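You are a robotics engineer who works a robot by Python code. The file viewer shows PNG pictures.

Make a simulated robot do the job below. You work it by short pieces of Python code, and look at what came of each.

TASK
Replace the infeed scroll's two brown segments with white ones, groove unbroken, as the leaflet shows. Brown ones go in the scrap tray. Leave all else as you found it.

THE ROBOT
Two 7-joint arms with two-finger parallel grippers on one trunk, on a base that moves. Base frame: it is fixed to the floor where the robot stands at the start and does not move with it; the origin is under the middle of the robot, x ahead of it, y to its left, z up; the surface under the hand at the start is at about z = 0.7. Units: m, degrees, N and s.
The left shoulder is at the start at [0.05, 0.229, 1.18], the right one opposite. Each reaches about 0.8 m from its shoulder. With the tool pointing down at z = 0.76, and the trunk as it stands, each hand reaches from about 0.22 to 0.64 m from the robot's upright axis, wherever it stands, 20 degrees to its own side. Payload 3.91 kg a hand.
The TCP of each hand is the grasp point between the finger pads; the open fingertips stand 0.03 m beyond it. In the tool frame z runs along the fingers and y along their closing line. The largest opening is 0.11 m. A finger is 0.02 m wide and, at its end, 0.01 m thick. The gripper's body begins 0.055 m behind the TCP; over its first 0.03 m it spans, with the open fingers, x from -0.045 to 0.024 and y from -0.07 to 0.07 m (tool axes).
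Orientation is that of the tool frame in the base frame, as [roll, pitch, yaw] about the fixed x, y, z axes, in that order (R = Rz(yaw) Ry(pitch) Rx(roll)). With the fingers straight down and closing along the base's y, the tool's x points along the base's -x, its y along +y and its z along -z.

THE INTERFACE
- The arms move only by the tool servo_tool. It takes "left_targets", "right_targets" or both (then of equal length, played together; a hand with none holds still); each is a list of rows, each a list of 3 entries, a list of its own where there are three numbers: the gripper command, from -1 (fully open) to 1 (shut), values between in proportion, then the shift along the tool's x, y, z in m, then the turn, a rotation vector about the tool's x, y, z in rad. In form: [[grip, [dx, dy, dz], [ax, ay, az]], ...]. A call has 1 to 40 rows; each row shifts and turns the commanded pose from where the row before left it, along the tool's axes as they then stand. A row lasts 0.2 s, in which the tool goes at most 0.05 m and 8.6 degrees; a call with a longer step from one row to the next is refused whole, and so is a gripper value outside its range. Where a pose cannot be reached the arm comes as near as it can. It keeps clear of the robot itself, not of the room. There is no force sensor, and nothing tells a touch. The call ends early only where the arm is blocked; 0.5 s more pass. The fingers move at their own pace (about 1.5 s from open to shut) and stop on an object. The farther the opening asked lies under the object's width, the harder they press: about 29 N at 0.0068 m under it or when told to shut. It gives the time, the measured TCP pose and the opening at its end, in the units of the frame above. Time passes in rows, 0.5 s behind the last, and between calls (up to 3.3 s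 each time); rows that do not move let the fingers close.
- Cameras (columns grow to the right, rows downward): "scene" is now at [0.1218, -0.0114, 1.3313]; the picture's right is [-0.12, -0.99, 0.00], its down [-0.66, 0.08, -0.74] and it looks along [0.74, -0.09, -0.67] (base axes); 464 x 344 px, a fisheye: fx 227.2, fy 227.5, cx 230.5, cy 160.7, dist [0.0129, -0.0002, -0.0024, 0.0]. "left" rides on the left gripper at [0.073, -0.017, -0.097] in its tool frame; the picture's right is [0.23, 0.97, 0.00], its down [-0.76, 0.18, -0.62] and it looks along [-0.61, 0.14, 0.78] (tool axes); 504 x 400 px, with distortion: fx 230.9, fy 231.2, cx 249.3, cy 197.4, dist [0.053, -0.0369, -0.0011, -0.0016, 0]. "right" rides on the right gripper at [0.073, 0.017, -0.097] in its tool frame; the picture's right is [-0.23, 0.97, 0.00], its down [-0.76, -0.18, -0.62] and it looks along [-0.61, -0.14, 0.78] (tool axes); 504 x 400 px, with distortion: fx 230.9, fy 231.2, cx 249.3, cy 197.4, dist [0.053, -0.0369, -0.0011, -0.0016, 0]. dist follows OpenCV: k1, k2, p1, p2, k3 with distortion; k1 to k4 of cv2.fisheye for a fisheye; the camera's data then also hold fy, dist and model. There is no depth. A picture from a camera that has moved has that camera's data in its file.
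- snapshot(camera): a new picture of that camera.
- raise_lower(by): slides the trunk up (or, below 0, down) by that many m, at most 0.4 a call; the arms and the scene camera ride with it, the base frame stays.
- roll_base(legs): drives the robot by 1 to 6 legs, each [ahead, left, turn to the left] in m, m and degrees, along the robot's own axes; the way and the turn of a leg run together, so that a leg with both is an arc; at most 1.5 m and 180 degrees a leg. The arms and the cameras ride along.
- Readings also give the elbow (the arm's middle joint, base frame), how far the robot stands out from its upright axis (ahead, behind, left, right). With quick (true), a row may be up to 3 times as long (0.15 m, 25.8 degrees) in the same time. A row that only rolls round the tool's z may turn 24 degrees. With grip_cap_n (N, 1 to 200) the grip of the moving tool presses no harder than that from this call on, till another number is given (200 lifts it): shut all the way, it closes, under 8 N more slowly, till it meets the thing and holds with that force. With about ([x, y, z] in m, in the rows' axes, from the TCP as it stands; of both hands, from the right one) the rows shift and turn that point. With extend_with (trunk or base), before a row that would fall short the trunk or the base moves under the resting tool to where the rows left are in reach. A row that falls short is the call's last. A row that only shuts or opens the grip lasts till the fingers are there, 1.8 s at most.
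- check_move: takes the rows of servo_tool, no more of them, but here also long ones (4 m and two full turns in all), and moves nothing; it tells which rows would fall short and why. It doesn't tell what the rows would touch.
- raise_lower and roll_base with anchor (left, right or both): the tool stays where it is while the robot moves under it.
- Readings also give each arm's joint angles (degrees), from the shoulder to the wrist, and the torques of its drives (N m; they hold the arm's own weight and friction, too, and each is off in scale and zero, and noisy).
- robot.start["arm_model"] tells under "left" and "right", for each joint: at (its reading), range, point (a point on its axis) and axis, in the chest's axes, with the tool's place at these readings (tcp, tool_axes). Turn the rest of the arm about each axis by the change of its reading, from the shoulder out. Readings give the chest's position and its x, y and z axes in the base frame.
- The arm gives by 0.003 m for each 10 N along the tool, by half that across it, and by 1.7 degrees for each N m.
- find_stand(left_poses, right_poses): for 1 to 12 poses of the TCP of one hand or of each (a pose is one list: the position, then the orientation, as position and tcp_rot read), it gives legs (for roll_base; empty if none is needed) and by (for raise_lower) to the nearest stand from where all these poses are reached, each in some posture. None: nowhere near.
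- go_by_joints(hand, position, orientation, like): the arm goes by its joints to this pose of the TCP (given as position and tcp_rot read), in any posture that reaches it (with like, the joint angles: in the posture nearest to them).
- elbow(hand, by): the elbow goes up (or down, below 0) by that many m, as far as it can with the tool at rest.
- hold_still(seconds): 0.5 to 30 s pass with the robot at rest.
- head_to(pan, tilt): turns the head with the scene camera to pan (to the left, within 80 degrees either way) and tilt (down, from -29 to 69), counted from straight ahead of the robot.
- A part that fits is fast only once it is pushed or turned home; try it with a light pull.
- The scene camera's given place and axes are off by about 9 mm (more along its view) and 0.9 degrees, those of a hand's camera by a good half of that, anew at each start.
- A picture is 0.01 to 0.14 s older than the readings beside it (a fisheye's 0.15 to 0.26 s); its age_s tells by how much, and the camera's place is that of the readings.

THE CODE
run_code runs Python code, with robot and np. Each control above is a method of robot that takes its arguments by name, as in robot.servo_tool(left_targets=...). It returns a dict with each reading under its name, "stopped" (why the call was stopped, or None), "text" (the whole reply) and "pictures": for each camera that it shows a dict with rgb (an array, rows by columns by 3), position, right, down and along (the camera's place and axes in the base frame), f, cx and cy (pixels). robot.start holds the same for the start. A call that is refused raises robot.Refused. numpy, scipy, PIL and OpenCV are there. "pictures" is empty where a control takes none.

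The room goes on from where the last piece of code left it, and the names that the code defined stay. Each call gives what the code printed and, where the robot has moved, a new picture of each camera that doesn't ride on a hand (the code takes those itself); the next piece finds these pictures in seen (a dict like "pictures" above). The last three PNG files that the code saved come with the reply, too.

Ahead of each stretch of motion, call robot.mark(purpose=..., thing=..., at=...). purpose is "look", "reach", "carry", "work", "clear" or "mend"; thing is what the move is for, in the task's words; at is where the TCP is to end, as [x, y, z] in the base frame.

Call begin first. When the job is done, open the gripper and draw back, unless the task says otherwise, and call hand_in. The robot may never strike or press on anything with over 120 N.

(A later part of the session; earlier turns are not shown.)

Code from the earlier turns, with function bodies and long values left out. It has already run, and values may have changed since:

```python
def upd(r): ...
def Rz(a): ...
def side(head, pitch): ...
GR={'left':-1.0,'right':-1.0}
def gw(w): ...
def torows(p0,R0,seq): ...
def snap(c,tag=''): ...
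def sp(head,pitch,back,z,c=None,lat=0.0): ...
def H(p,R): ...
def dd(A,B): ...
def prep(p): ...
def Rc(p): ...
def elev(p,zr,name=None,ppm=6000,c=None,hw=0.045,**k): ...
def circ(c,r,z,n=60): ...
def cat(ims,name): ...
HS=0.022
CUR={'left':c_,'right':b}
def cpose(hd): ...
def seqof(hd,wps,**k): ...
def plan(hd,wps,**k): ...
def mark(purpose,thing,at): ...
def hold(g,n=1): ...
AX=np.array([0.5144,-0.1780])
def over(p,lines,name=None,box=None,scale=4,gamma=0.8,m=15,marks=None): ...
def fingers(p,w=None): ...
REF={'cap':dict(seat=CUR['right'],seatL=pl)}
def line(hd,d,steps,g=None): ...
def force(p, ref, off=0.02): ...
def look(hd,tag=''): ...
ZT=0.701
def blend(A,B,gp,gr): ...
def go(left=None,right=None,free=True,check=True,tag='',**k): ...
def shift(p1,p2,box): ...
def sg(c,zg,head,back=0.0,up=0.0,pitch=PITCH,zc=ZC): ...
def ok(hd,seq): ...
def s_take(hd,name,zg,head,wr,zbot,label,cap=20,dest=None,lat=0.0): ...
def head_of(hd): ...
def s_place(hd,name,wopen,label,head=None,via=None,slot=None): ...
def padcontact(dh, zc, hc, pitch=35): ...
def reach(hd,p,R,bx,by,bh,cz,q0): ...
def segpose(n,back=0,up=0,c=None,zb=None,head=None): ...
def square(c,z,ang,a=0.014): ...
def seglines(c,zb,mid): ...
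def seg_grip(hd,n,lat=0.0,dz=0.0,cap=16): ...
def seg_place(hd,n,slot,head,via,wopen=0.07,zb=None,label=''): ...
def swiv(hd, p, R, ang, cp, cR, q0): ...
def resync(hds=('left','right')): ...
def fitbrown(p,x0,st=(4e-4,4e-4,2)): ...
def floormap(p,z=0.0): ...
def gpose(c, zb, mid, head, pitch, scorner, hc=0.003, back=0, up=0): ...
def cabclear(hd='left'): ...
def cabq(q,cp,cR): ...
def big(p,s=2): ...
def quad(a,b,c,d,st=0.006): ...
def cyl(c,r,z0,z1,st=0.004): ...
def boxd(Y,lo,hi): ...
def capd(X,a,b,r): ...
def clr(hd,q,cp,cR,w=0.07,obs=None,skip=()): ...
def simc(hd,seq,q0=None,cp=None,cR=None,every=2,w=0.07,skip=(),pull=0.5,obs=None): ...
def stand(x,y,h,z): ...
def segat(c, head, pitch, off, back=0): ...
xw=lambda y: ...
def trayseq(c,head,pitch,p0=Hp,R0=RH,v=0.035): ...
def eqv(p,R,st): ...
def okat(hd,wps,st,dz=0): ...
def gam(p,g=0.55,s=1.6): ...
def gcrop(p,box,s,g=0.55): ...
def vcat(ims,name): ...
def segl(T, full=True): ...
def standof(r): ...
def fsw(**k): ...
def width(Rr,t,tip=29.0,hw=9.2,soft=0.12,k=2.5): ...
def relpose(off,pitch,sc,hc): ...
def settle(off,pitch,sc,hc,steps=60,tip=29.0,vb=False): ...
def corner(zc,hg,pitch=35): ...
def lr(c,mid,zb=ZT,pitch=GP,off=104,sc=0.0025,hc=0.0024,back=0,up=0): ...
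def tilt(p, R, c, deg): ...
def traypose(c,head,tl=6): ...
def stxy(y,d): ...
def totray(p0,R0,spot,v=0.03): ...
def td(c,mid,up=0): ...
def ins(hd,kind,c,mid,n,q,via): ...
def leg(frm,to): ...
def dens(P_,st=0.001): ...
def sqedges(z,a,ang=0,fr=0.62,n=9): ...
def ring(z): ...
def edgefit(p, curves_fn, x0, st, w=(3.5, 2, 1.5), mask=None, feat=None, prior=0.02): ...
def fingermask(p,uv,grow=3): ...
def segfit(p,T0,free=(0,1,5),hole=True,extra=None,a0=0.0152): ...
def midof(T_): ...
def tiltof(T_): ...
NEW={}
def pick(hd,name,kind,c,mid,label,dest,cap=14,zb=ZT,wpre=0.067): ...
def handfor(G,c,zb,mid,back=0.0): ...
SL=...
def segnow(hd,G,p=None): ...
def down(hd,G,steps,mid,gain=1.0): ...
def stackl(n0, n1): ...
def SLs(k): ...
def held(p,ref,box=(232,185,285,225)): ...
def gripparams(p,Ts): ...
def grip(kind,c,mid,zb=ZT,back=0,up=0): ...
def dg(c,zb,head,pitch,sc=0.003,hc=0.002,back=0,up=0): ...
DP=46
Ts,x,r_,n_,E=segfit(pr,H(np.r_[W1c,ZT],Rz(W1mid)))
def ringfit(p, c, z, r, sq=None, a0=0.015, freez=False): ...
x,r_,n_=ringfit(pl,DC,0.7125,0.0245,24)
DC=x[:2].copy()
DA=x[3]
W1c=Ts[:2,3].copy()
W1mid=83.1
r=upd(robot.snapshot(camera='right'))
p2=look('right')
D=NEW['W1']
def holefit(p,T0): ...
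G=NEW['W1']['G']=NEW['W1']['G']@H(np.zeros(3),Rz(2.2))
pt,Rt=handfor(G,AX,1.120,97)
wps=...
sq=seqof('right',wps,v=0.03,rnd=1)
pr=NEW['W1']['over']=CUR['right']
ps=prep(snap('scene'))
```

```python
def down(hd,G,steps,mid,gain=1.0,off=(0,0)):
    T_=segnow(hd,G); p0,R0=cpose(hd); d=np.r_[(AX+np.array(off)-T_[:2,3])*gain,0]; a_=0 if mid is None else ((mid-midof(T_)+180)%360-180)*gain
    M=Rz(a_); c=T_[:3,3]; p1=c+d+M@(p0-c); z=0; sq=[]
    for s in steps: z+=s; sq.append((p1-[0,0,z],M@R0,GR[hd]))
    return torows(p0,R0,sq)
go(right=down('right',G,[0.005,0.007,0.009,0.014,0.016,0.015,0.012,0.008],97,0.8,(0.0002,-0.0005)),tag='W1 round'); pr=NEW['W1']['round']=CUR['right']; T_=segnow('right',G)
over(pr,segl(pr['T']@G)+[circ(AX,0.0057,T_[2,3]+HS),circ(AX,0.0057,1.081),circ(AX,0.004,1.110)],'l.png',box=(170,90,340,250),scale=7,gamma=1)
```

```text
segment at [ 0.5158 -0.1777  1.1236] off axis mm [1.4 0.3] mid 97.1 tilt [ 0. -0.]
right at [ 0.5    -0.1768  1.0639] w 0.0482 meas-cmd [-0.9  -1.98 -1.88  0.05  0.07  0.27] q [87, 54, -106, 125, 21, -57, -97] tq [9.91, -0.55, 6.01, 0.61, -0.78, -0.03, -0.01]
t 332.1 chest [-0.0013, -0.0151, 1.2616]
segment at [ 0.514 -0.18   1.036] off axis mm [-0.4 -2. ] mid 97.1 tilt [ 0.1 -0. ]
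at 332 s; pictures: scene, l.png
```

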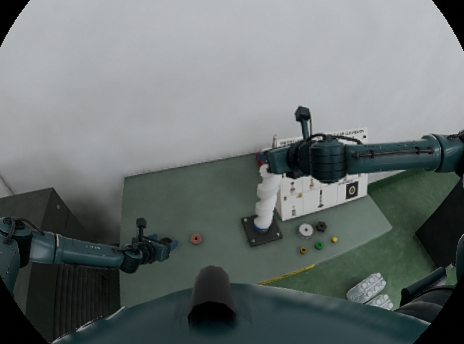

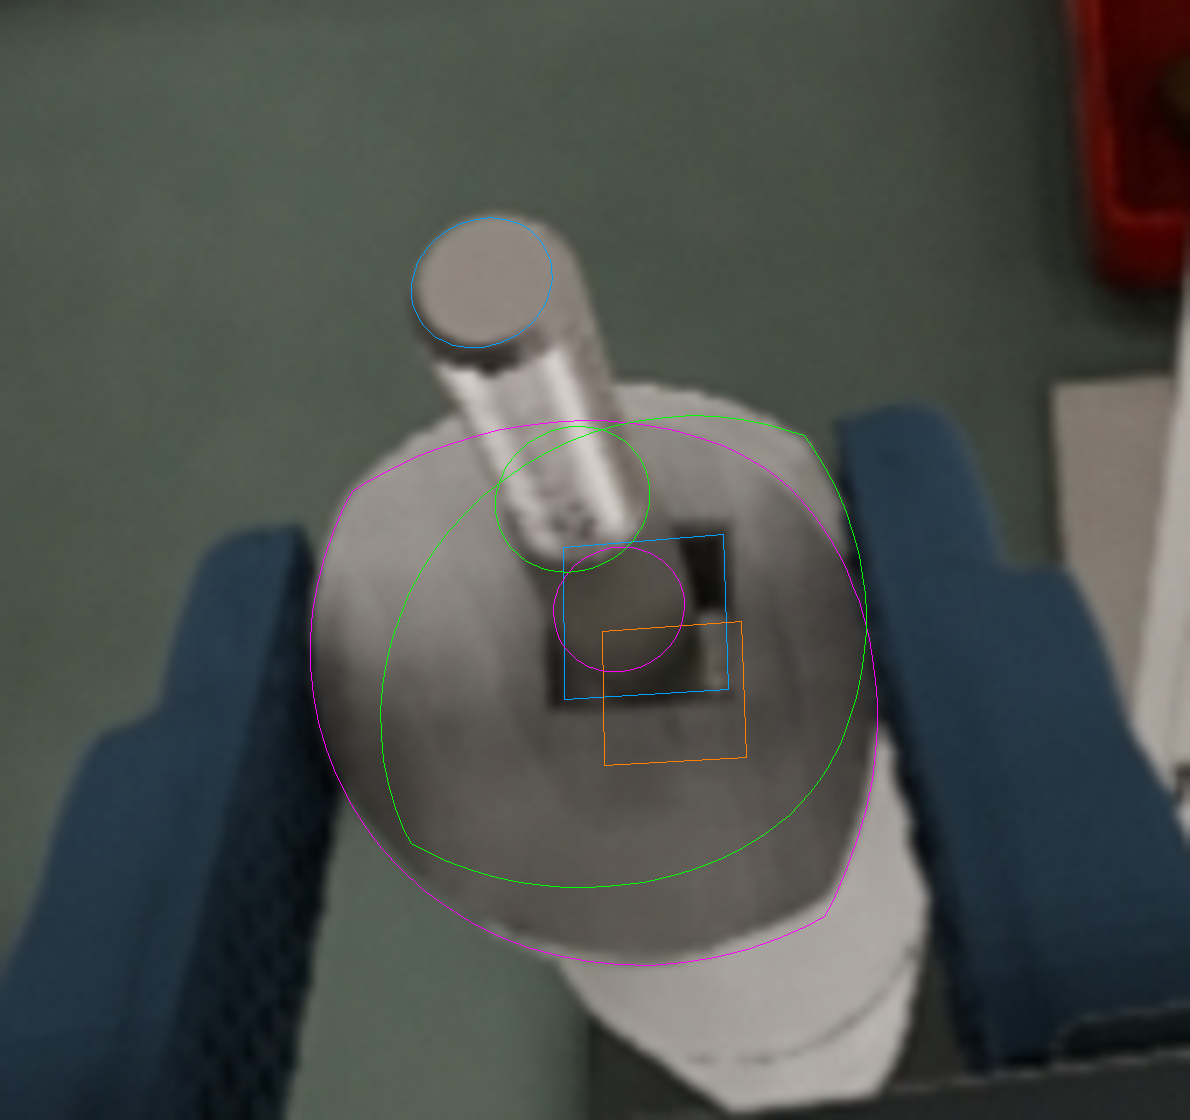

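```python
go(right=down('right',G,[0.004,0.005,0.004,0.004,0.006,0.008,0.006],97,1.0,(0.0,-0.0003)),tag='W1 low2'); pr=NEW['W1']['low']=CUR['right']; T_=segnow('right',G); print(force(pr,NEW['W1']['round']))
cat([over(pr,segl(pr['T']@G)[:3],None,box=(170,100,340,260),scale=5.5,gamma=1),over(REF['W1']['seat'],[],None,box=(170,100,340,260),scale=5.5,gamma=1)],'l.png')
```

```text
segment at [ 0.514 -0.18   1.036] off axis mm [-0.4 -2. ] mid 97.1 tilt [ 0.1 -0. ]
right at [ 0.4997 -0.1756  1.0267] w 0.0482 meas-cmd [-1.29 -1.12 -0.26 -0.03 -0.05  0.03] q [82, 52, -107, 122, 14, -56, -93] tq [9.56, -1.37, 5.59, 2.34, -0.62, 0.55, 0.0]
t 333.8 chest [-0.0012, -0.0154, 1.2616]
segment at [ 0.5136 -0.1788  0.9992] off axis mm [-0.8 -0.8] mid 96.9 tilt [ 0. -0.]
[-3.1  2.1  0.8]
at 334 s; pictures: scene, l.png
```

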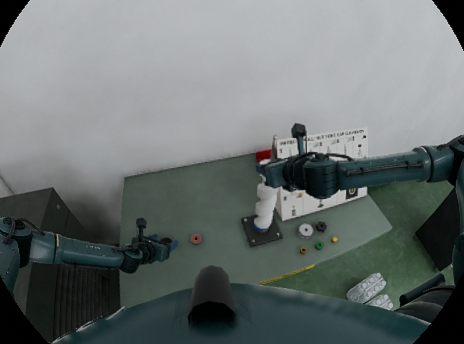

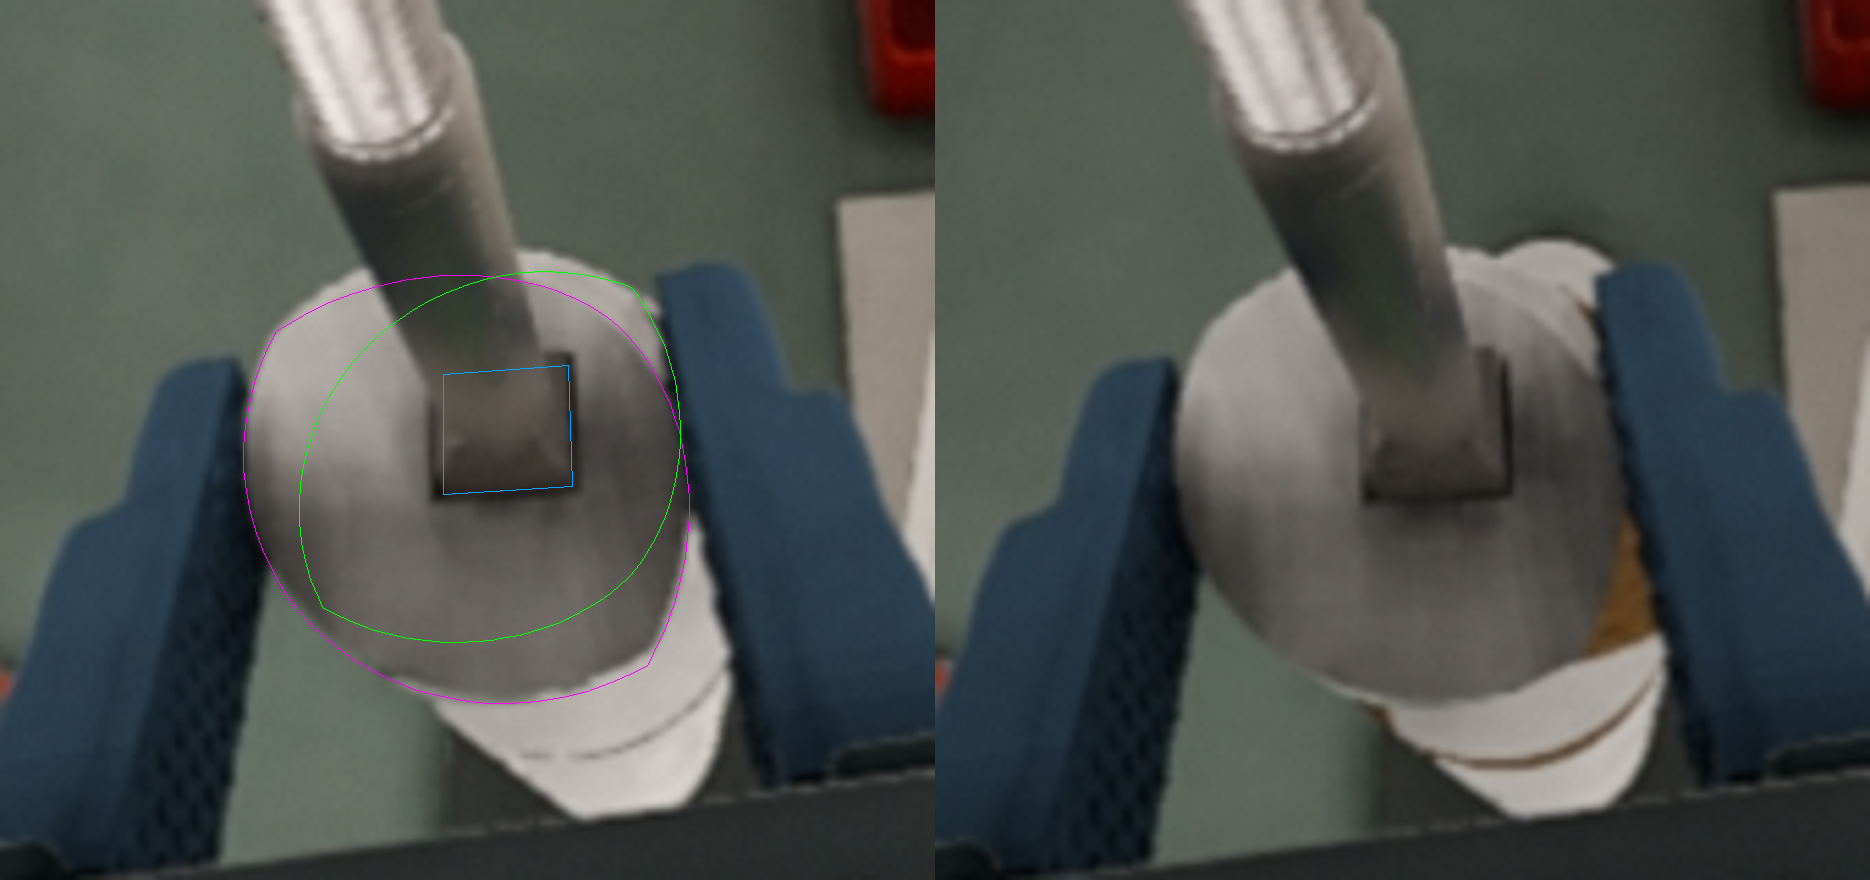

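```python
go(right=line('right',(0,0,-1),[0.003,0.0023])+hold(GR['right'])+hold(gw(0.072)),tag='W1 seat',free=False); NEW['W1']['free']=CUR['right']
p0,R0=cpose('right'); u=np.array([np.cos(np.radians(13)),np.sin(np.radians(13)),0]); pw,Rw=sp(42,25,0.135,1.03)
sq=seqof('right',[(p0-R0[:,2]*0.015-u*0.04,R0),(pw,Rw)],v=0.03,w=7,rnd=0.5); simc('right',sq,every=2)
resync(('left',)); HD_=-22; pk,Rk=dg(DC,ZT,HD_,DP)
sql=seqof('left',[(pk+[0,0,0.0005],Rk,gw(0.068))],n=len(sq))
mark('reach','black disc',pk)
go(left=torows(*cpose('left'),sql),right=torows(*cpose('right'),sq),tag='W1 clear'); pr=NEW['W1']['clear']=CUR['right']; pl=CUR['left']; print(cabclear())
cat([elev(pr,(0.90,1.05),None,ppm=7000,gamma=1.2,hw=0.05),elev(pr,(0.90,1.05),None,ppm=7000,gamma=1.2,hw=0.05,lines=stackl(1,4))],'r.png')
T_,x,r_,n_,E=segfit(pr,H(np.r_[AX,0.9945],Rz(97)),free=(2,5),hole=False); print(T_[:3,3],midof(T_),r_,n_)
x,r_,n_=ringfit(pl,DC,0.7125,0.0247,DA,0.0138); print(x,r_,n_); print('to go',dd(pl['Tm'],H(*dg(x[:2],ZT,HD_,DP))))
over(pl,[circ(x[:2],x[2],0.7125),square(x[:2],0.7125,x[3],x[4])]+fingers(pl),'l.png',box=(165,100,345,260),scale=5,gamma=0.55)
```

```text
right at [ 0.4997 -0.1756  1.0214] w 0.0723 meas-cmd [-0.42  1.89 -0.57 -0.01  0.31  0.12] q [81, 51, -107, 122, 14, -56, -93] tq [10.04, 0.74, 5.86, 1.56, -0.8, 0.07, -0.04]
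t 335.1 chest [-0.0013, -0.0151, 1.2616]
0 [ 0.487 -0.179  1.024] [80, 53, -106, 125, 12, -57, -93] err 0.0 el [ 0.24 -0.48  1.22]
2 [ 0.446 -0.195  1.03 ] [78, 62, -106, 133, 8, -56, -94] err 0.0 el [ 0.2  -0.51  1.22]
4 [ 0.432 -0.228  1.03 ] [76, 75, -107, 132, 2, -32, -101] err 0.0 el [ 0.13 -0.54  1.23]
6 [ 0.418 -0.26   1.03 ] [73, 84, -105, 127, -4, -7, -104] err 0.0 el [ 0.09 -0.55  1.24]
7 [ 0.414 -0.268  1.03 ] [67, 86, -99, 125, -7, -1, -104] err 0.0 el [ 0.08 -0.55  1.24]
worst {'scroll': (0.07, 'fing', 0), 'shaft': (0.021, 'fing', 0), 'leaflet': (0.161, 'fing', 0), 'tray': (0.354, 'fing', 0), 'cab': (0.582, 'body', 0), 'wall': (0.398, 'fing', 0), 'table': (0.311, 'body', 7)}
left moved [-0.19 -0.55  0.22 -0.11 -0.03 -0.08]
left at [0.4794 0.1696 0.7321] w 0.0685 meas-cmd [ 0.67 -0.21  0.87 -0.1  -0.09 -0.07] q [55, 36, -118, 78, -21, -28, -66] tq [11.98, 1.96, 6.08, 0.42, -0.14, -0.38, -0.09]
right at [ 0.4133 -0.2672  1.0306] w 0.0723 meas-cmd [-1.24  1.82  0.91  0.05  0.06  0.17] q [68, 86, -101, 125, -17, -1, -94] tq [5.33, 2.2, 5.04, 2.22, -0.04, -0.05, -0.05]
t 337.4 chest [-0.001, -0.016, 1.2628]
0.118
[ 0.5144 -0.178   0.9964] 99.44337543705464 0.2 129
[ 0.4899  0.165   0.0247 31.6924  0.014   0.7125] 0.14 88
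to go [-0.   -0.33 -1.37  0.1   0.09  0.07]
at 337 s; pictures: scene, r.png, l.png
```

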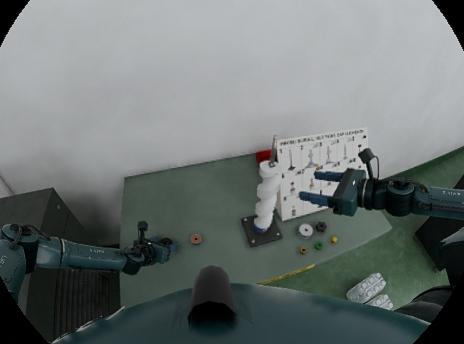

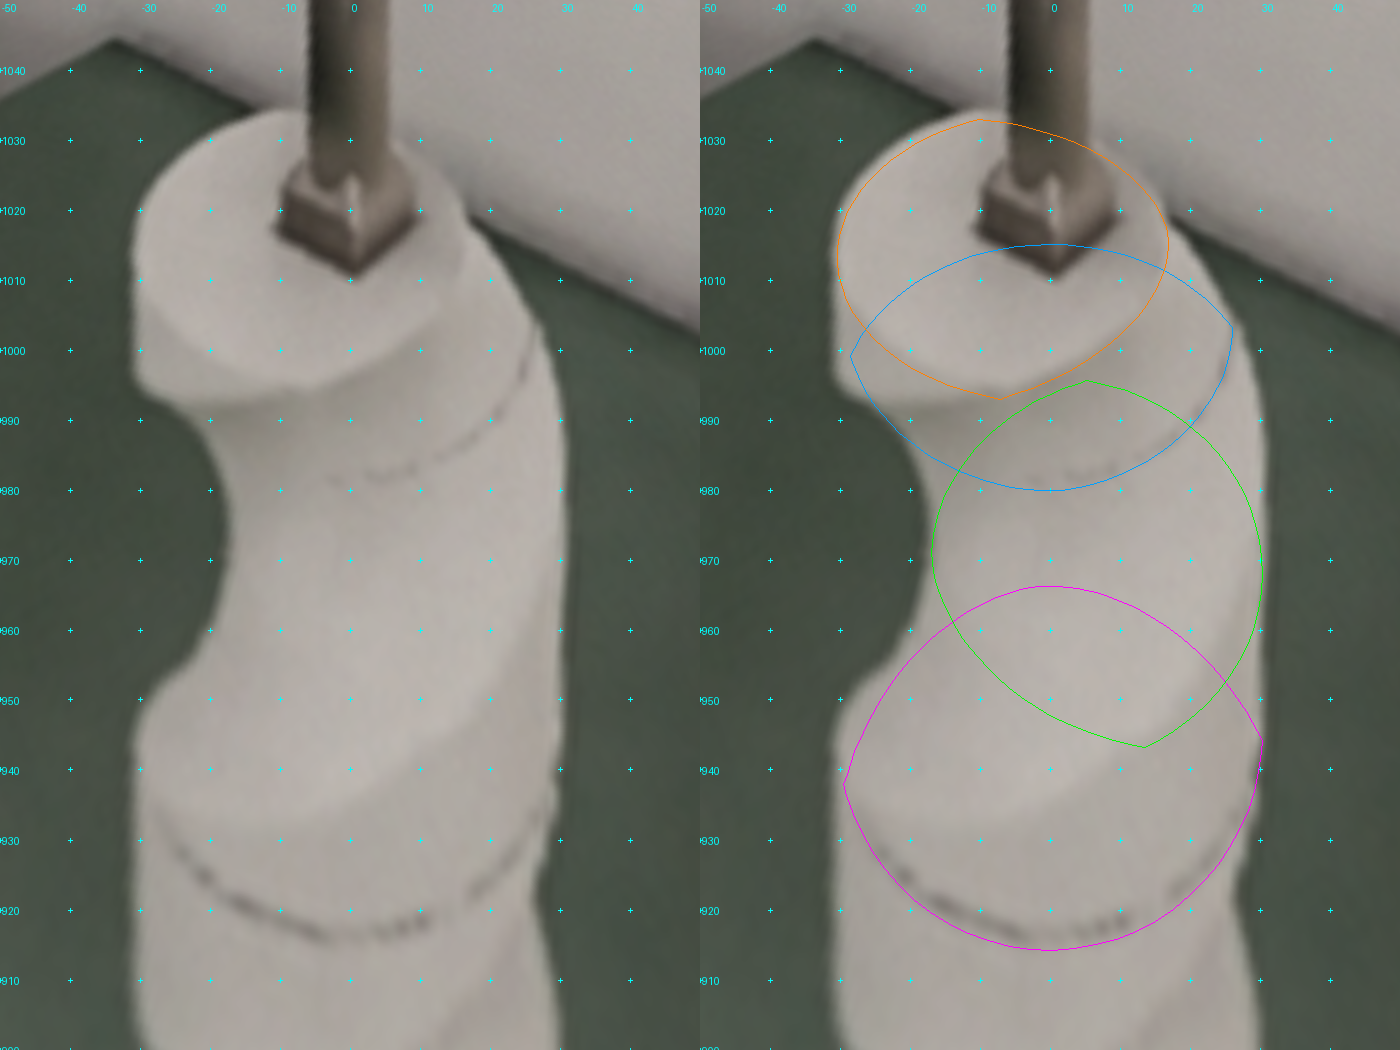

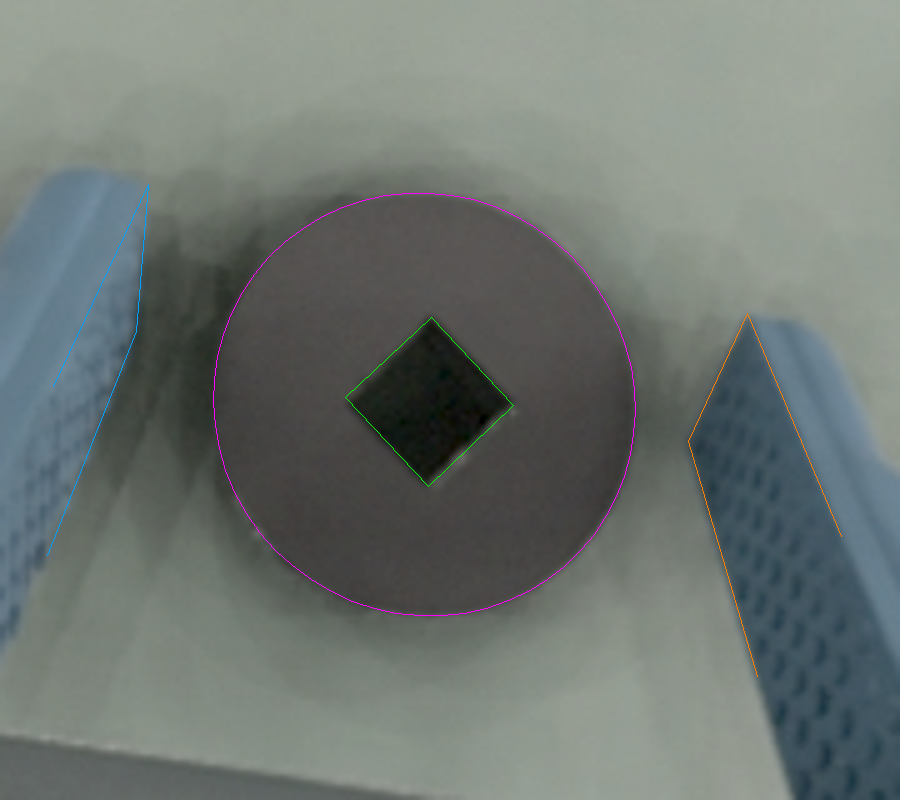

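```python
for nm,p in(('before R',REF['disc']['upO']),('before L',REF['W1']['seatO']),('now R',NEW['W1']['clear'])):
    T_,x_,r_,n_,E=segfit(p,H(np.r_[AX,0.9945],Rz(97)),free=(2,),hole=False); print(nm,np.round(T_[:3,3],4),r_,n_,np.round(p['position'],3))
DC=x[:2].copy(); DA=x[3]; D=NEW['disc']={}; D['pre']=pl
go(left=line('left',(0,0,-1),[0.001])+hold(1.0),tag='disc grip2',grip_cap_n=20,free=False); g0=D['grip']=CUR['left']; assert 0.046<g0['w']<0.051
x,r_,n_=ringfit(g0,DC,0.7125,0.0247,DA,0.014); print(x,r_,n_)
G=D['G']=np.linalg.inv(g0['T'])@H(np.r_[x[:2],ZT],Rz((x[3]+DA)/2))
pt,Rt=handfor(G,AX,1.120,7); mark('carry','black disc onto the shaft',handfor(G,AX,1.0165,7)[0]); p0,R0=cpose('left')
wps=[(p0+[0,-0.003,0.04],R0),(pt+[-0.02,0.09,-0.04],Rt),(pt+[-0.01,0.04,0.005],Rt),(pt,Rt)]
sq=seqof('left',wps,v=0.036,rnd=1); simc('left',sq,every=4,w=0.05)
go(left=torows(*cpose('left'),sq),tag='disc over'); pl=D['over']=CUR['left']; T_=segnow('left',G); pr=look('right')
def discl(T_,r=0.0247,h=0.0115): return [circ(T_[:2,3],r,T_[2,3]+h),square(T_[:2,3],T_[2,3]+h,midof(T_)),square(T_[:2,3],T_[2,3],midof(T_))]
cat([over(pl,discl(pl['T']@G)+SL[:3],None,box=(180,120,330,250),scale=6,gamma=0.6),elev(pr,(1.0,1.14),None,ppm=5500,gamma=0.8,hw=0.05,lines=discl(pl['T']@G)[:1]+SL[:2])],'l.png')
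```

```text
before R [ 0.5144 -0.178   0.9939] 0.37 148 [ 0.38  -0.364  1.175]
before L [ 0.5144 -0.178   0.9951] 0.38 102 [0.456 0.052 1.188]
now R [ 0.5144 -0.178   0.9962] 0.31 137 [ 0.382 -0.318  1.138]
left at [0.4794 0.1696 0.7311] w 0.0486 meas-cmd [ 0.54  0.95  0.85 -0.15 -0.11 -0.08] q [55, 36, -118, 78, -21, -28, -66] tq [11.42, 1.65, 6.44, 0.15, -0.23, -0.34, -0.04]
t 338.6 chest [-0.001, -0.016, 1.2628]
[ 0.4905  0.1666  0.0248 31.5738  0.0138  0.7125] 0.16 72
0 [0.479 0.168 0.749] [57, 38, -118, 83, -18, -30, -70] err 0.0 el [0.26 0.39 1.12]
4 [0.481 0.096 0.868] [74, 39, -121, 103, 6, -37, -90] err 0.0 el [0.29 0.39 1.18]
8 [0.484 0.012 0.984] [89, 32, -117, 112, 31, -42, -104] err 0.0 el [0.33 0.36 1.25]
12 [ 0.487 -0.072  1.098] [103, 22, -109, 108, 58, -42, -120] err 0.0 el [0.34 0.31 1.32]
16 [ 0.506 -0.17   1.151] [105, 5, -102, 89, 71, -46, -129] err 0.0 el [0.35 0.22 1.34]
worst {'scroll': (0.118, 'fing', 9), 'shaft': (0.02, 'fing', 15), 'leaflet': (0.229, 'fing', 16), 'tray': (0.413, 'fing', 6), 'cab': (0.068, 'fore', 0), 'wall': (0.361, 'fing', 0), 'table': (0.056, 'body', 0)}
left at [ 0.5054 -0.1698  1.1519] w 0.0486 meas-cmd [-1.27  0.25  1.23  0.16 -0.1  -0.04] q [120, -1, -120, 89, 84, -30, -123] tq [13.87, 2.35, 8.32, -3.05, -0.31, 0.53, -0.01]
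t 342.4 chest [-0.0019, -0.0156, 1.2632]
segment at [ 0.5133 -0.1777  1.1211] off axis mm [-1.1  0.3] mid 7.0 tilt [-0.1 -0.1]
at 342 s; pictures: scene, l.png
```

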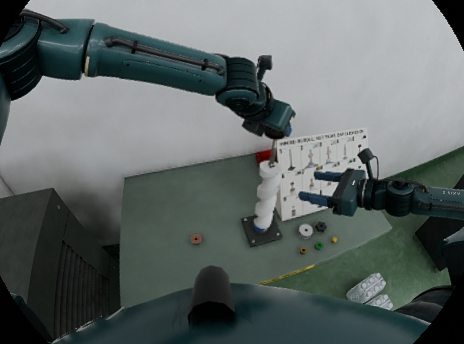

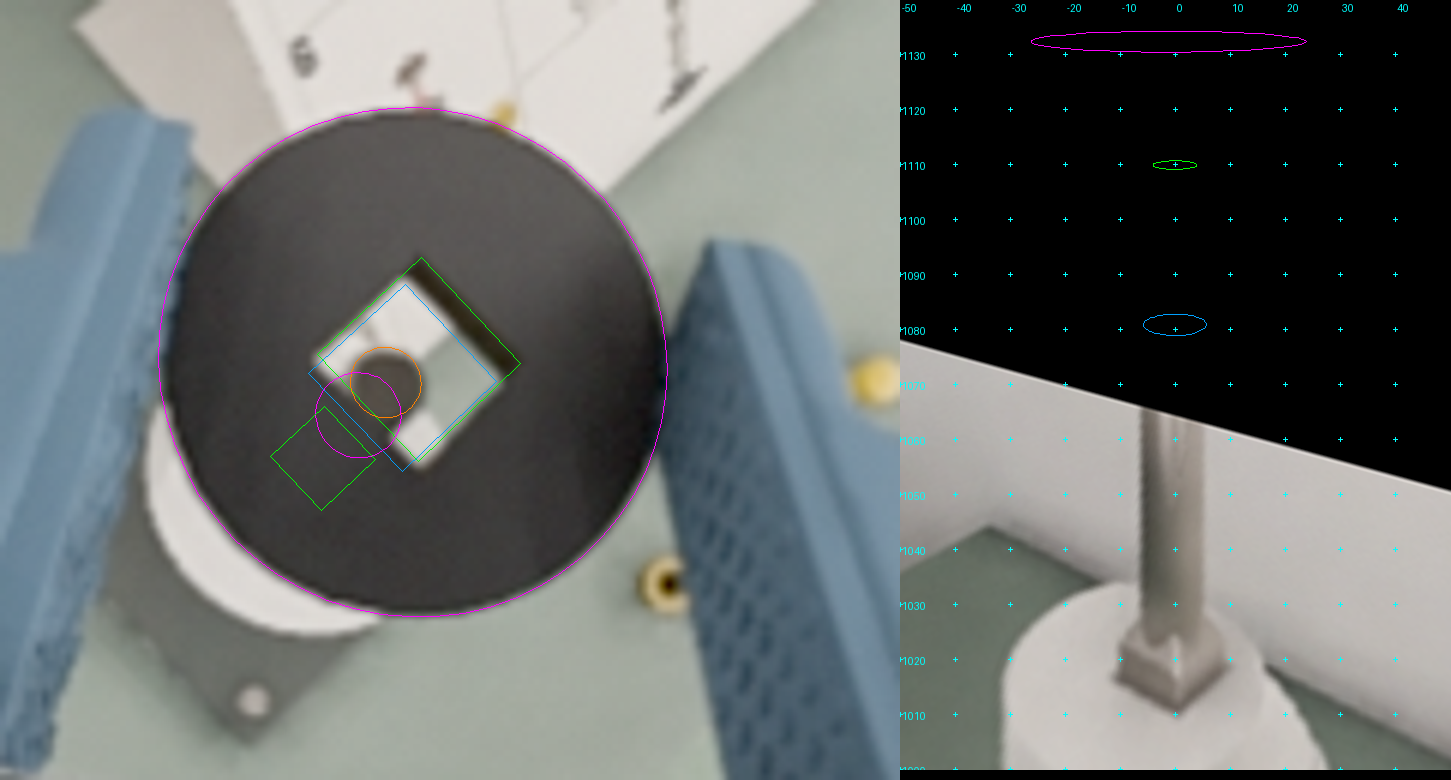

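```python
go(left=down('left',G,[0.004,0.007,0.010,0.016,0.018,0.016,0.011,0.006],7,1.0),tag='disc round'); pl=D['round']=CUR['left']; T_=segnow('left',G)
over(pl,discl(pl['T']@G)+[circ(AX,0.0057,T_[2,3]+0.0115),circ(AX,0.0057,1.081),circ(AX,0.004,1.110)],'l.png',box=(180,110,330,250),scale=7,gamma=0.6)
cat([elev(p,(0.995,1.045),None,ppm=14000,gamma=1.0,hw=0.033,lines=[square(AX,1.0165,7,0.015),square(AX,1.0225,7,0.013)]) for p in(REF['disc']['upO'],NEW['W1']['clear'])],'r.png')
```

```text
segment at [ 0.5133 -0.1777  1.1211] off axis mm [-1.1  0.3] mid 7.0 tilt [-0.1 -0.1]
left at [ 0.5075 -0.1703  1.0633] w 0.0486 meas-cmd [ 1.55 -0.22 -0.94 -0.03 -0.11 -0.12] q [110, -4, -126, 87, 63, -26, -107] tq [14.67, 2.17, 8.44, -2.68, -0.28, 0.25, 0.01]
t 344.3 chest [-0.0016, -0.0153, 1.264]
segment at [ 0.5159 -0.1783  1.0322] off axis mm [ 1.5 -0.3] mid 7.0 tilt [-0.1 -0. ]
at 344 s; pictures: scene, l.png, r.png
```

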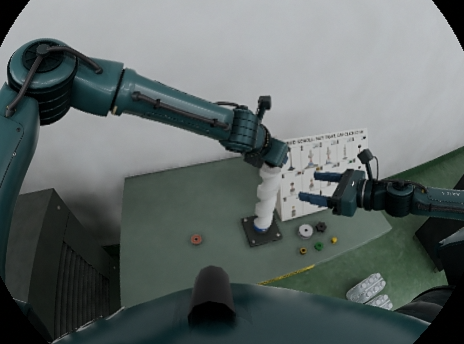

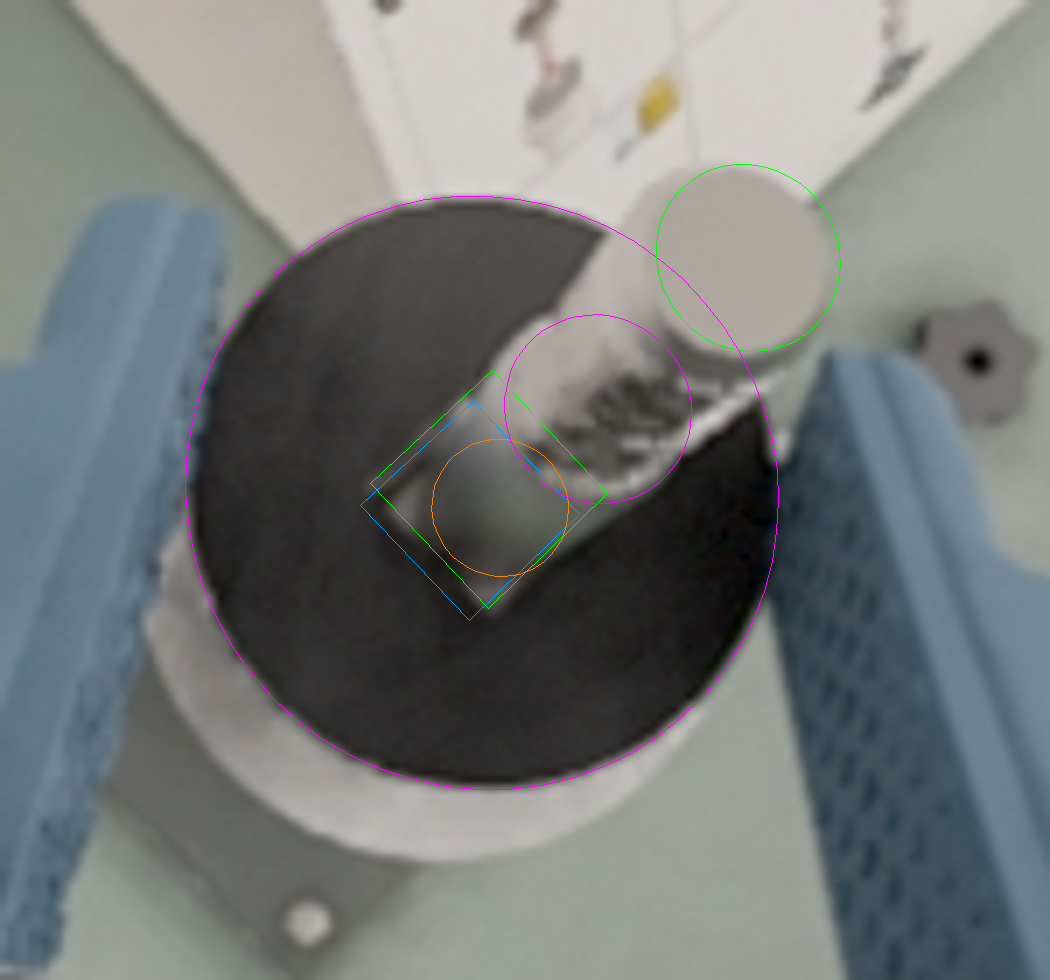

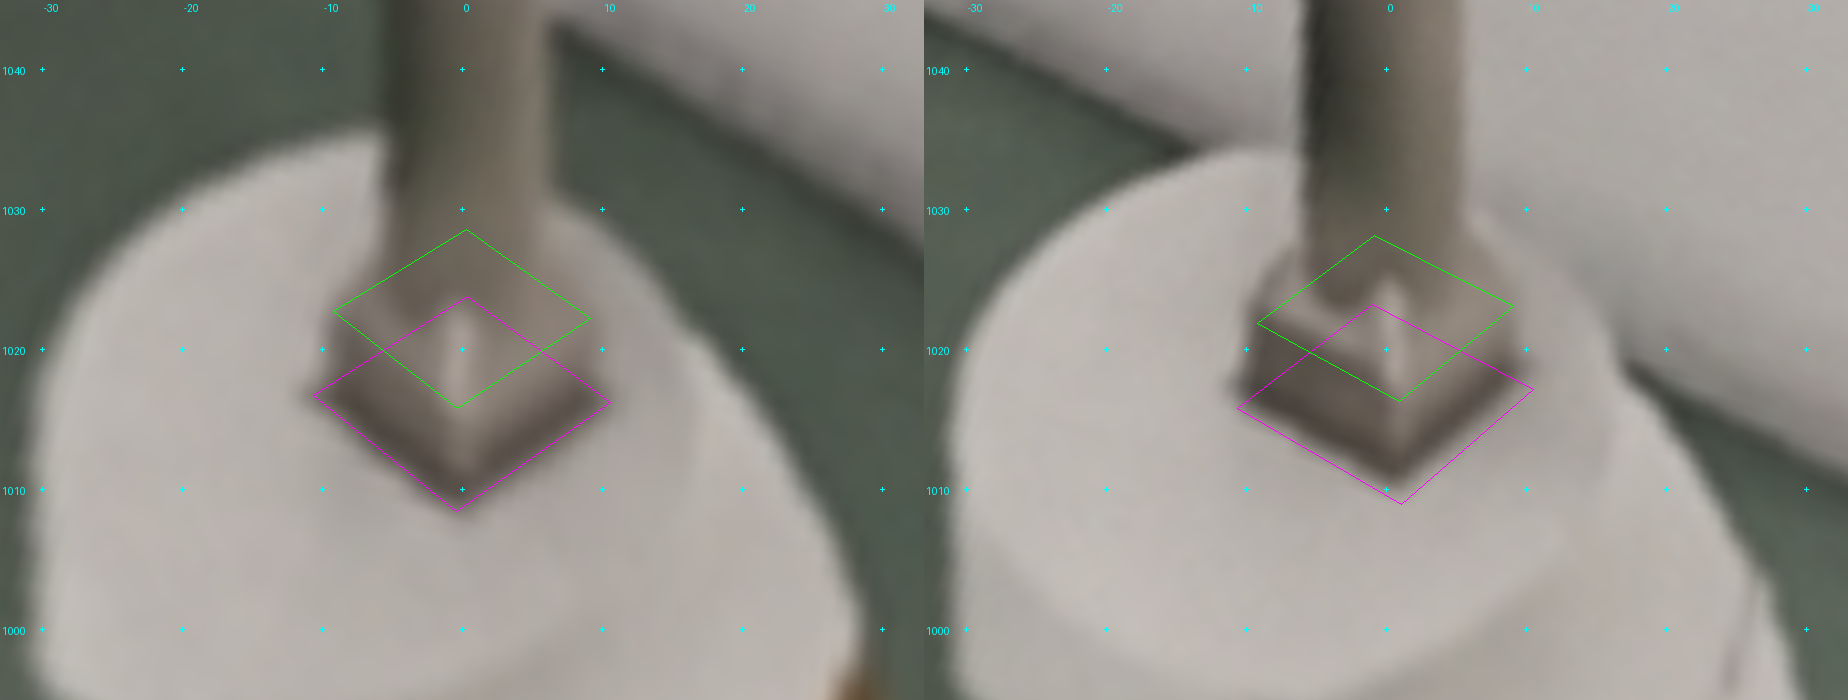

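```python
go(left=down('left',G,[0.003,0.004,0.004,0.003,0.002],7,1.0,(0.0003,0.0003)),tag='disc seat2',free=False); pl=D['seat']=CUR['left']; T_=segnow('left',G); print(force(pl,D['round'])); pr=look('right')
cat([over(pl,discl(pl['T']@G),None,box=(180,120,330,250),scale=6,gamma=0.6),elev(pr,(0.98,1.07),None,ppm=8500,gamma=0.8,hw=0.05,lines=[circ(AX,0.0247,1.0165),circ(AX,0.0247,1.028)])],'l.png')
```

```text
segment at [ 0.5159 -0.1783  1.0322] off axis mm [ 1.5 -0.3] mid 7.0 tilt [-0.1 -0. ]
left at [ 0.5063 -0.1697  1.0473] w 0.0486 meas-cmd [ 0.7   0.12  1.66 -0.14 -0.2  -0.26] q [107, -4, -126, 87, 58, -27, -105] tq [12.92, 2.54, 5.92, -2.14, -0.06, -0.51, -0.03]
t 345.6 chest [-0.002, -0.0147, 1.2639]
segment at [ 0.5148 -0.1776  1.0174] off axis mm [0.4 0.4] mid 6.9 tilt [-0.1  0. ]
[ 1.4  2.4 -4.4]
at 346 s; pictures: scene, l.png
```

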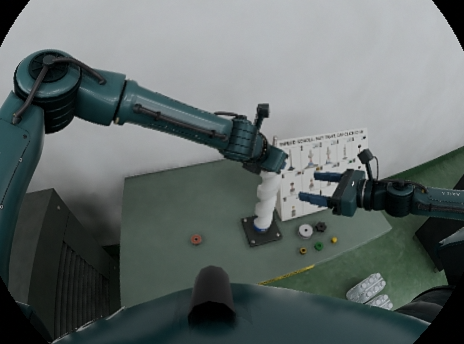

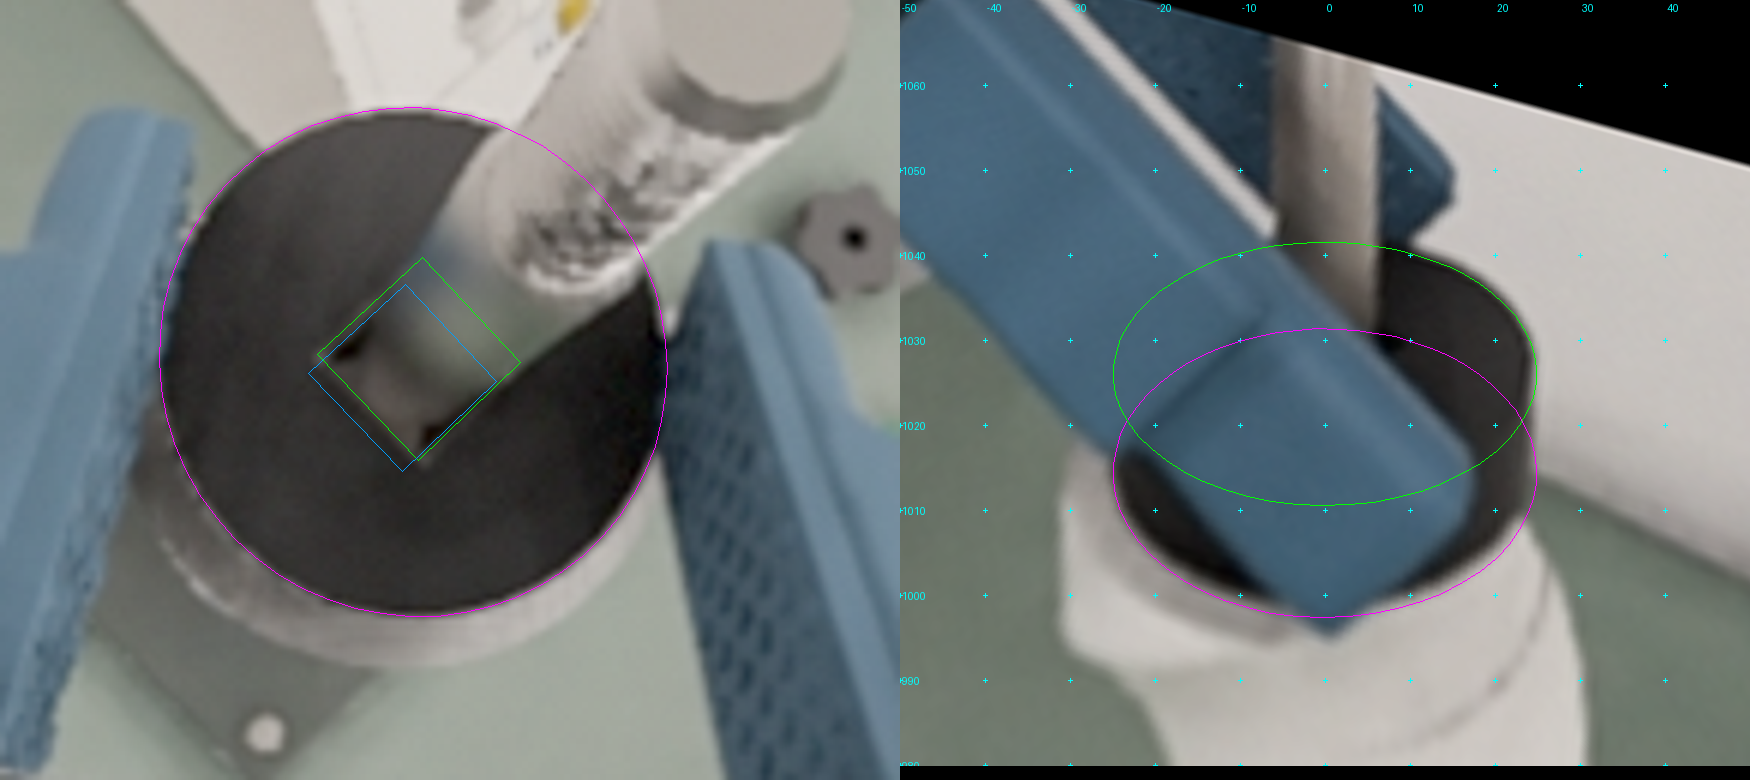

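```python
BC=np.array([0.501,0.057]); HB=-30
go(left=hold(gw(0.068)),tag='disc free2',free=False)
p0,R0=cpose('left'); u=np.r_[R0[:2,2]/np.linalg.norm(R0[:2,2]),0]; pk,Rk=dg(BC,ZT,HB,DP); ph_,_=dg(BC,ZT,HB,DP,back=0.003,up=0.016)
mark('reach','bearing',pk)
wps=[(p0-u*0.055+[0,0,0.008],R0),(np.array([0.475,-0.03,0.93]),side(-38,DP),gw(0.056)),(ph_+[0,-0.004,0.04],Rk),(ph_,Rk)]
sq=seqof('left',wps,v=0.04,rnd=0.8); simc('left',sq,every=3)
go(left=torows(*cpose('left'),sq),tag='bearing hover2'); pl=CUR['left']; pr=NEW['disc']['after']=look('right'); print(cabclear())
def rings(p,c,zs,rs,freer=True,extra=None,feat=None,w=(4,2.5,1.5)):
    cur=lambda x:[circ(x[:2],x[2+i],z) for i,z in enumerate(zs)]
    return edgefit(p,cur,[c[0],c[1]]+list(rs),[0.001,0.001]+[0.0005 if freer else 1e-6]*len(rs),w=w,feat=feat,mask=lambda uv,x:fingermask(p,uv)&(True if extra is None else extra(uv)))[:3]
x,r_,n_=rings(pl,BC,[0.713]*2,[0.018,0.0065]); print(x,r_,n_)
cat([over(pl,[circ(x[:2],x[2],0.713),circ(x[:2],x[3],0.713),circ(x[:2],x[2],0.701)]+fingers(pl),None,box=(190,130,320,240),scale=7,gamma=0.8),elev(pr,(0.98,1.07),None,ppm=8500,gamma=0.8,hw=0.05,lines=[circ(AX,0.0247,1.0165),circ(AX,0.0247,1.028)])],'l.png')
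```

```text
left at [ 0.5063 -0.1697  1.0473] w 0.0684 meas-cmd [ 0.96  2.06 -0.32 -0.12  0.16  0.35] q [107, -4, -126, 87, 59, -27, -105] tq [14.95, 1.95, 7.79, -2.39, -0.15, 0.26, -0.09]
t 346.3 chest [-0.0015, -0.0145, 1.2638]
0 [ 0.493 -0.156  1.05 ] [107, 0, -123, 92, 55, -31, -103] err 0.0 el [0.35 0.19 1.34]
3 [ 0.472 -0.08   0.993] [95, 14, -121, 105, 34, -41, -96] err 0.0 el [0.36 0.27 1.28]
6 [ 0.478 -0.011  0.9  ] [79, 24, -120, 101, 17, -41, -94] err 0.0 el [0.34 0.32 1.2 ]
9 [0.487 0.05  0.802] [62, 28, -115, 88, 2, -35, -90] err 0.0 el [0.3  0.34 1.12]
11 [0.489 0.064 0.747] [53, 26, -110, 76, -7, -29, -88] err 0.0 el [0.28 0.33 1.08]
worst {'scroll': (0.057, 'fing', 4), 'shaft': (0.027, 'fing', 0), 'leaflet': (0.184, 'fing', 0), 'tray': (0.366, 'fing', 7), 'cab': (0.084, 'upper', 11), 'wall': (0.354, 'fing', 10), 'table': (0.054, 'body', 11)}
left at [0.4883 0.0649 0.7467] w 0.0561 meas-cmd [-0.7   1.17 -0.51 -0.07  0.16  0.06] q [59, 23, -122, 76, -10, -29, -74] tq [13.08, 0.05, 6.59, 0.35, -0.17, -0.31, -0.08]
t 349.3 chest [-0.0015, -0.0145, 1.2638]
0.17
[0.501  0.0572 0.0184 0.0059] 0.01 120
at 349 s; pictures: scene, l.png
```

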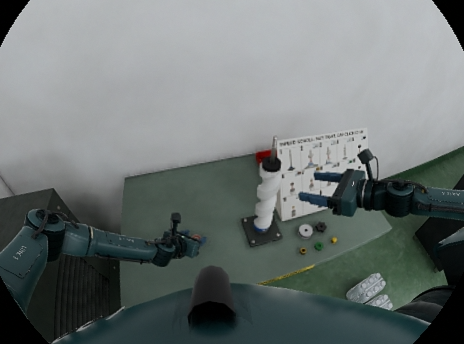

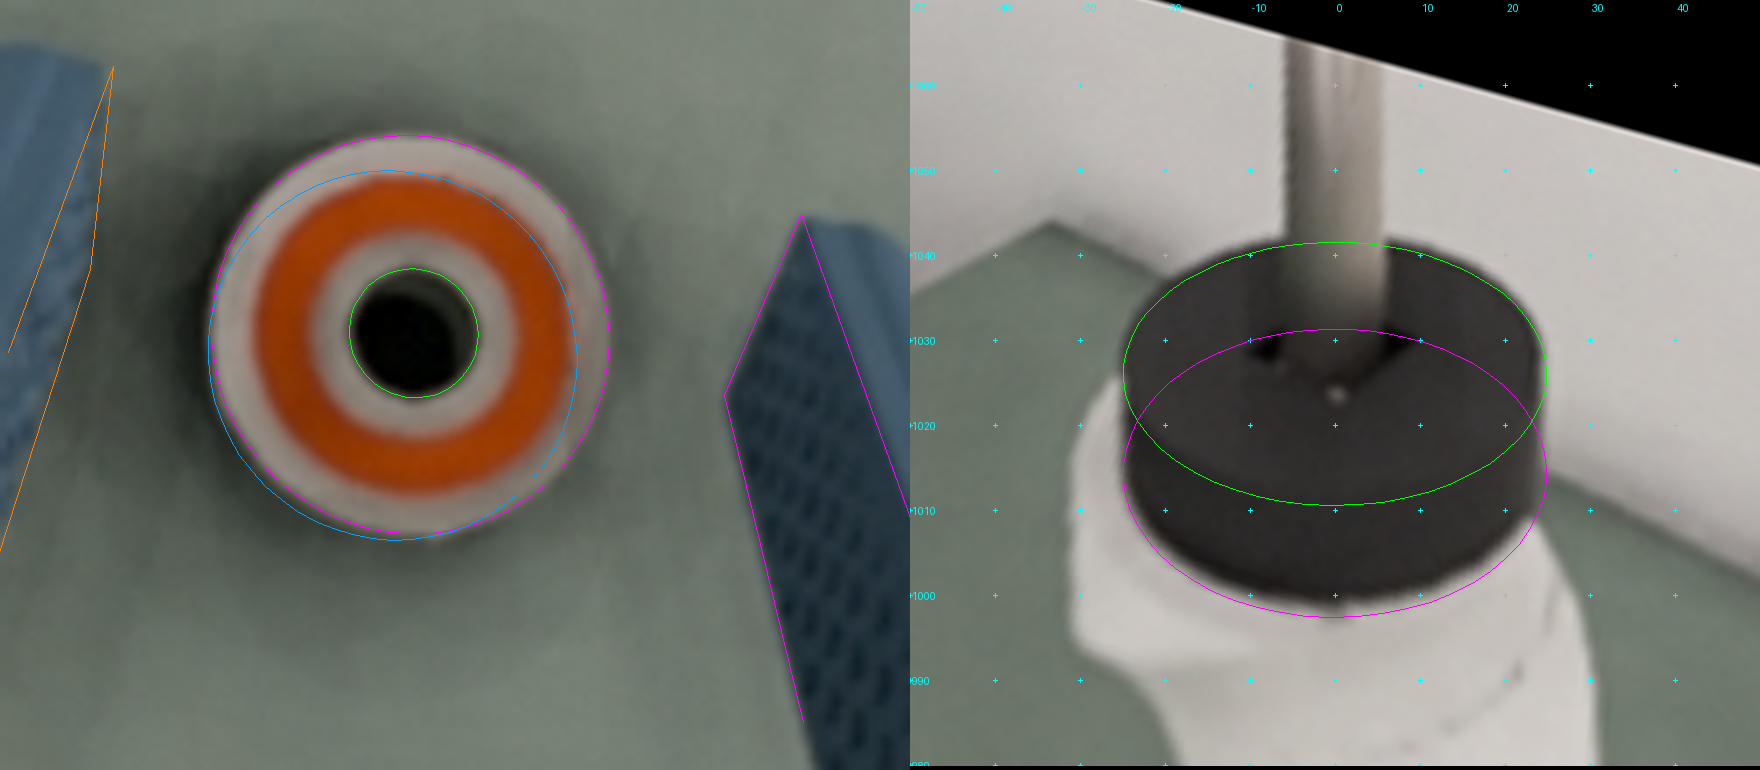

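```python
BC=x[:2].copy(); D=NEW['bearing']={}; pk,Rk=dg(BC,ZT,HB,DP)
go(left=plan('left',[(pk,Rk,gw(0.052))],n=2)+hold(1.0),tag='bearing grip2',grip_cap_n=18,free=False); g0=D['grip']=CUR['left']; assert 0.031<g0['w']<0.039
x,r_,n_=rings(g0,BC,[0.713]*2,[0.0184,0.0059]); print(x,r_,n_)
G=D['G']=np.linalg.inv(g0['T'])@H(np.r_[x[:2],ZT],Rz(0)); MB=-16
pt,Rt=handfor(G,AX,1.118,MB); mark('carry','bearing onto the shaft',handfor(G,AX,1.028,MB)[0]); p0,R0=cpose('left')
wps=[(p0+[0,-0.003,0.04],R0),(pt+[-0.02,0.085,-0.04],Rt),(pt+[-0.01,0.04,0.005],Rt),(pt,Rt)]
sq=seqof('left',wps,v=0.036,rnd=1); simc('left',sq,every=4,w=0.05)
go(left=torows(*cpose('left'),sq),tag='bearing over'); pl=D['over']=CUR['left']; T_=segnow('left',G)
def ringl(T_,r,h,rb=0.0059): return [circ(T_[:2,3],r,T_[2,3]+h),circ(T_[:2,3],rb,T_[2,3]+h),circ(T_[:2,3],rb,T_[2,3])]
cat([over(pl,ringl(pl['T']@G,0.0184,0.012)+[circ(AX,0.004,1.110),circ(AX,0.00475,1.109)],None,box=(210,140,300,225),scale=10,gamma=0.8),over(pl,[],None,box=(210,140,300,225),scale=10,gamma=0.8)],'l.png')
```

```text
left at [0.4914 0.0627 0.7311] w 0.036 meas-cmd [ 1.34  0.94 -0.13 -0.05  0.09 -0.02] q [57, 21, -121, 70, -12, -27, -73] tq [12.79, -0.49, 6.74, 0.1, -0.21, -0.23, -0.03]
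t 351.1 chest [-0.0015, -0.0145, 1.2638]
[0.5014 0.0593 0.0183 0.006 ] 0.11 100
0 [0.491 0.061 0.748] [59, 23, -121, 76, -9, -29, -76] err 0.0 el [0.3  0.32 1.1 ]
4 [0.49  0.014 0.876] [76, 26, -121, 97, 13, -37, -92] err 0.0 el [0.33 0.33 1.18]
8 [ 0.489 -0.04   1.001] [92, 23, -116, 107, 37, -41, -106] err 0.0 el [0.35 0.31 1.27]
12 [ 0.491 -0.102  1.122] [105, 16, -108, 103, 64, -43, -121] err 0.0 el [0.35 0.28 1.34]
15 [ 0.507 -0.172  1.148] [105, 4, -103, 88, 71, -46, -127] err 0.0 el [0.35 0.21 1.34]
worst {'scroll': (0.081, 'fing', 7), 'shaft': (0.017, 'fing', 14), 'leaflet': (0.226, 'fing', 15), 'tray': (0.364, 'fing', 3), 'cab': (0.109, 'upper', 0), 'wall': (0.358, 'fing', 0), 'table': (0.055, 'body', 0)}
left at [ 0.5084 -0.1722  1.1495] w 0.0362 meas-cmd [ 1.42 -0.9   1.98 -0.13 -0.03 -0.17] q [121, -3, -122, 88, 86, -28, -123] tq [14.31, 3.38, 7.43, -3.2, -0.32, 0.54, 0.01]
t 354.7 chest [-0.0026, -0.0164, 1.2625]
segment at [ 0.5157 -0.1789  1.1198] off axis mm [ 1.3 -0.9] mid -16.1 tilt [-0.   0.1]
at 355 s; pictures: scene, l.png
```

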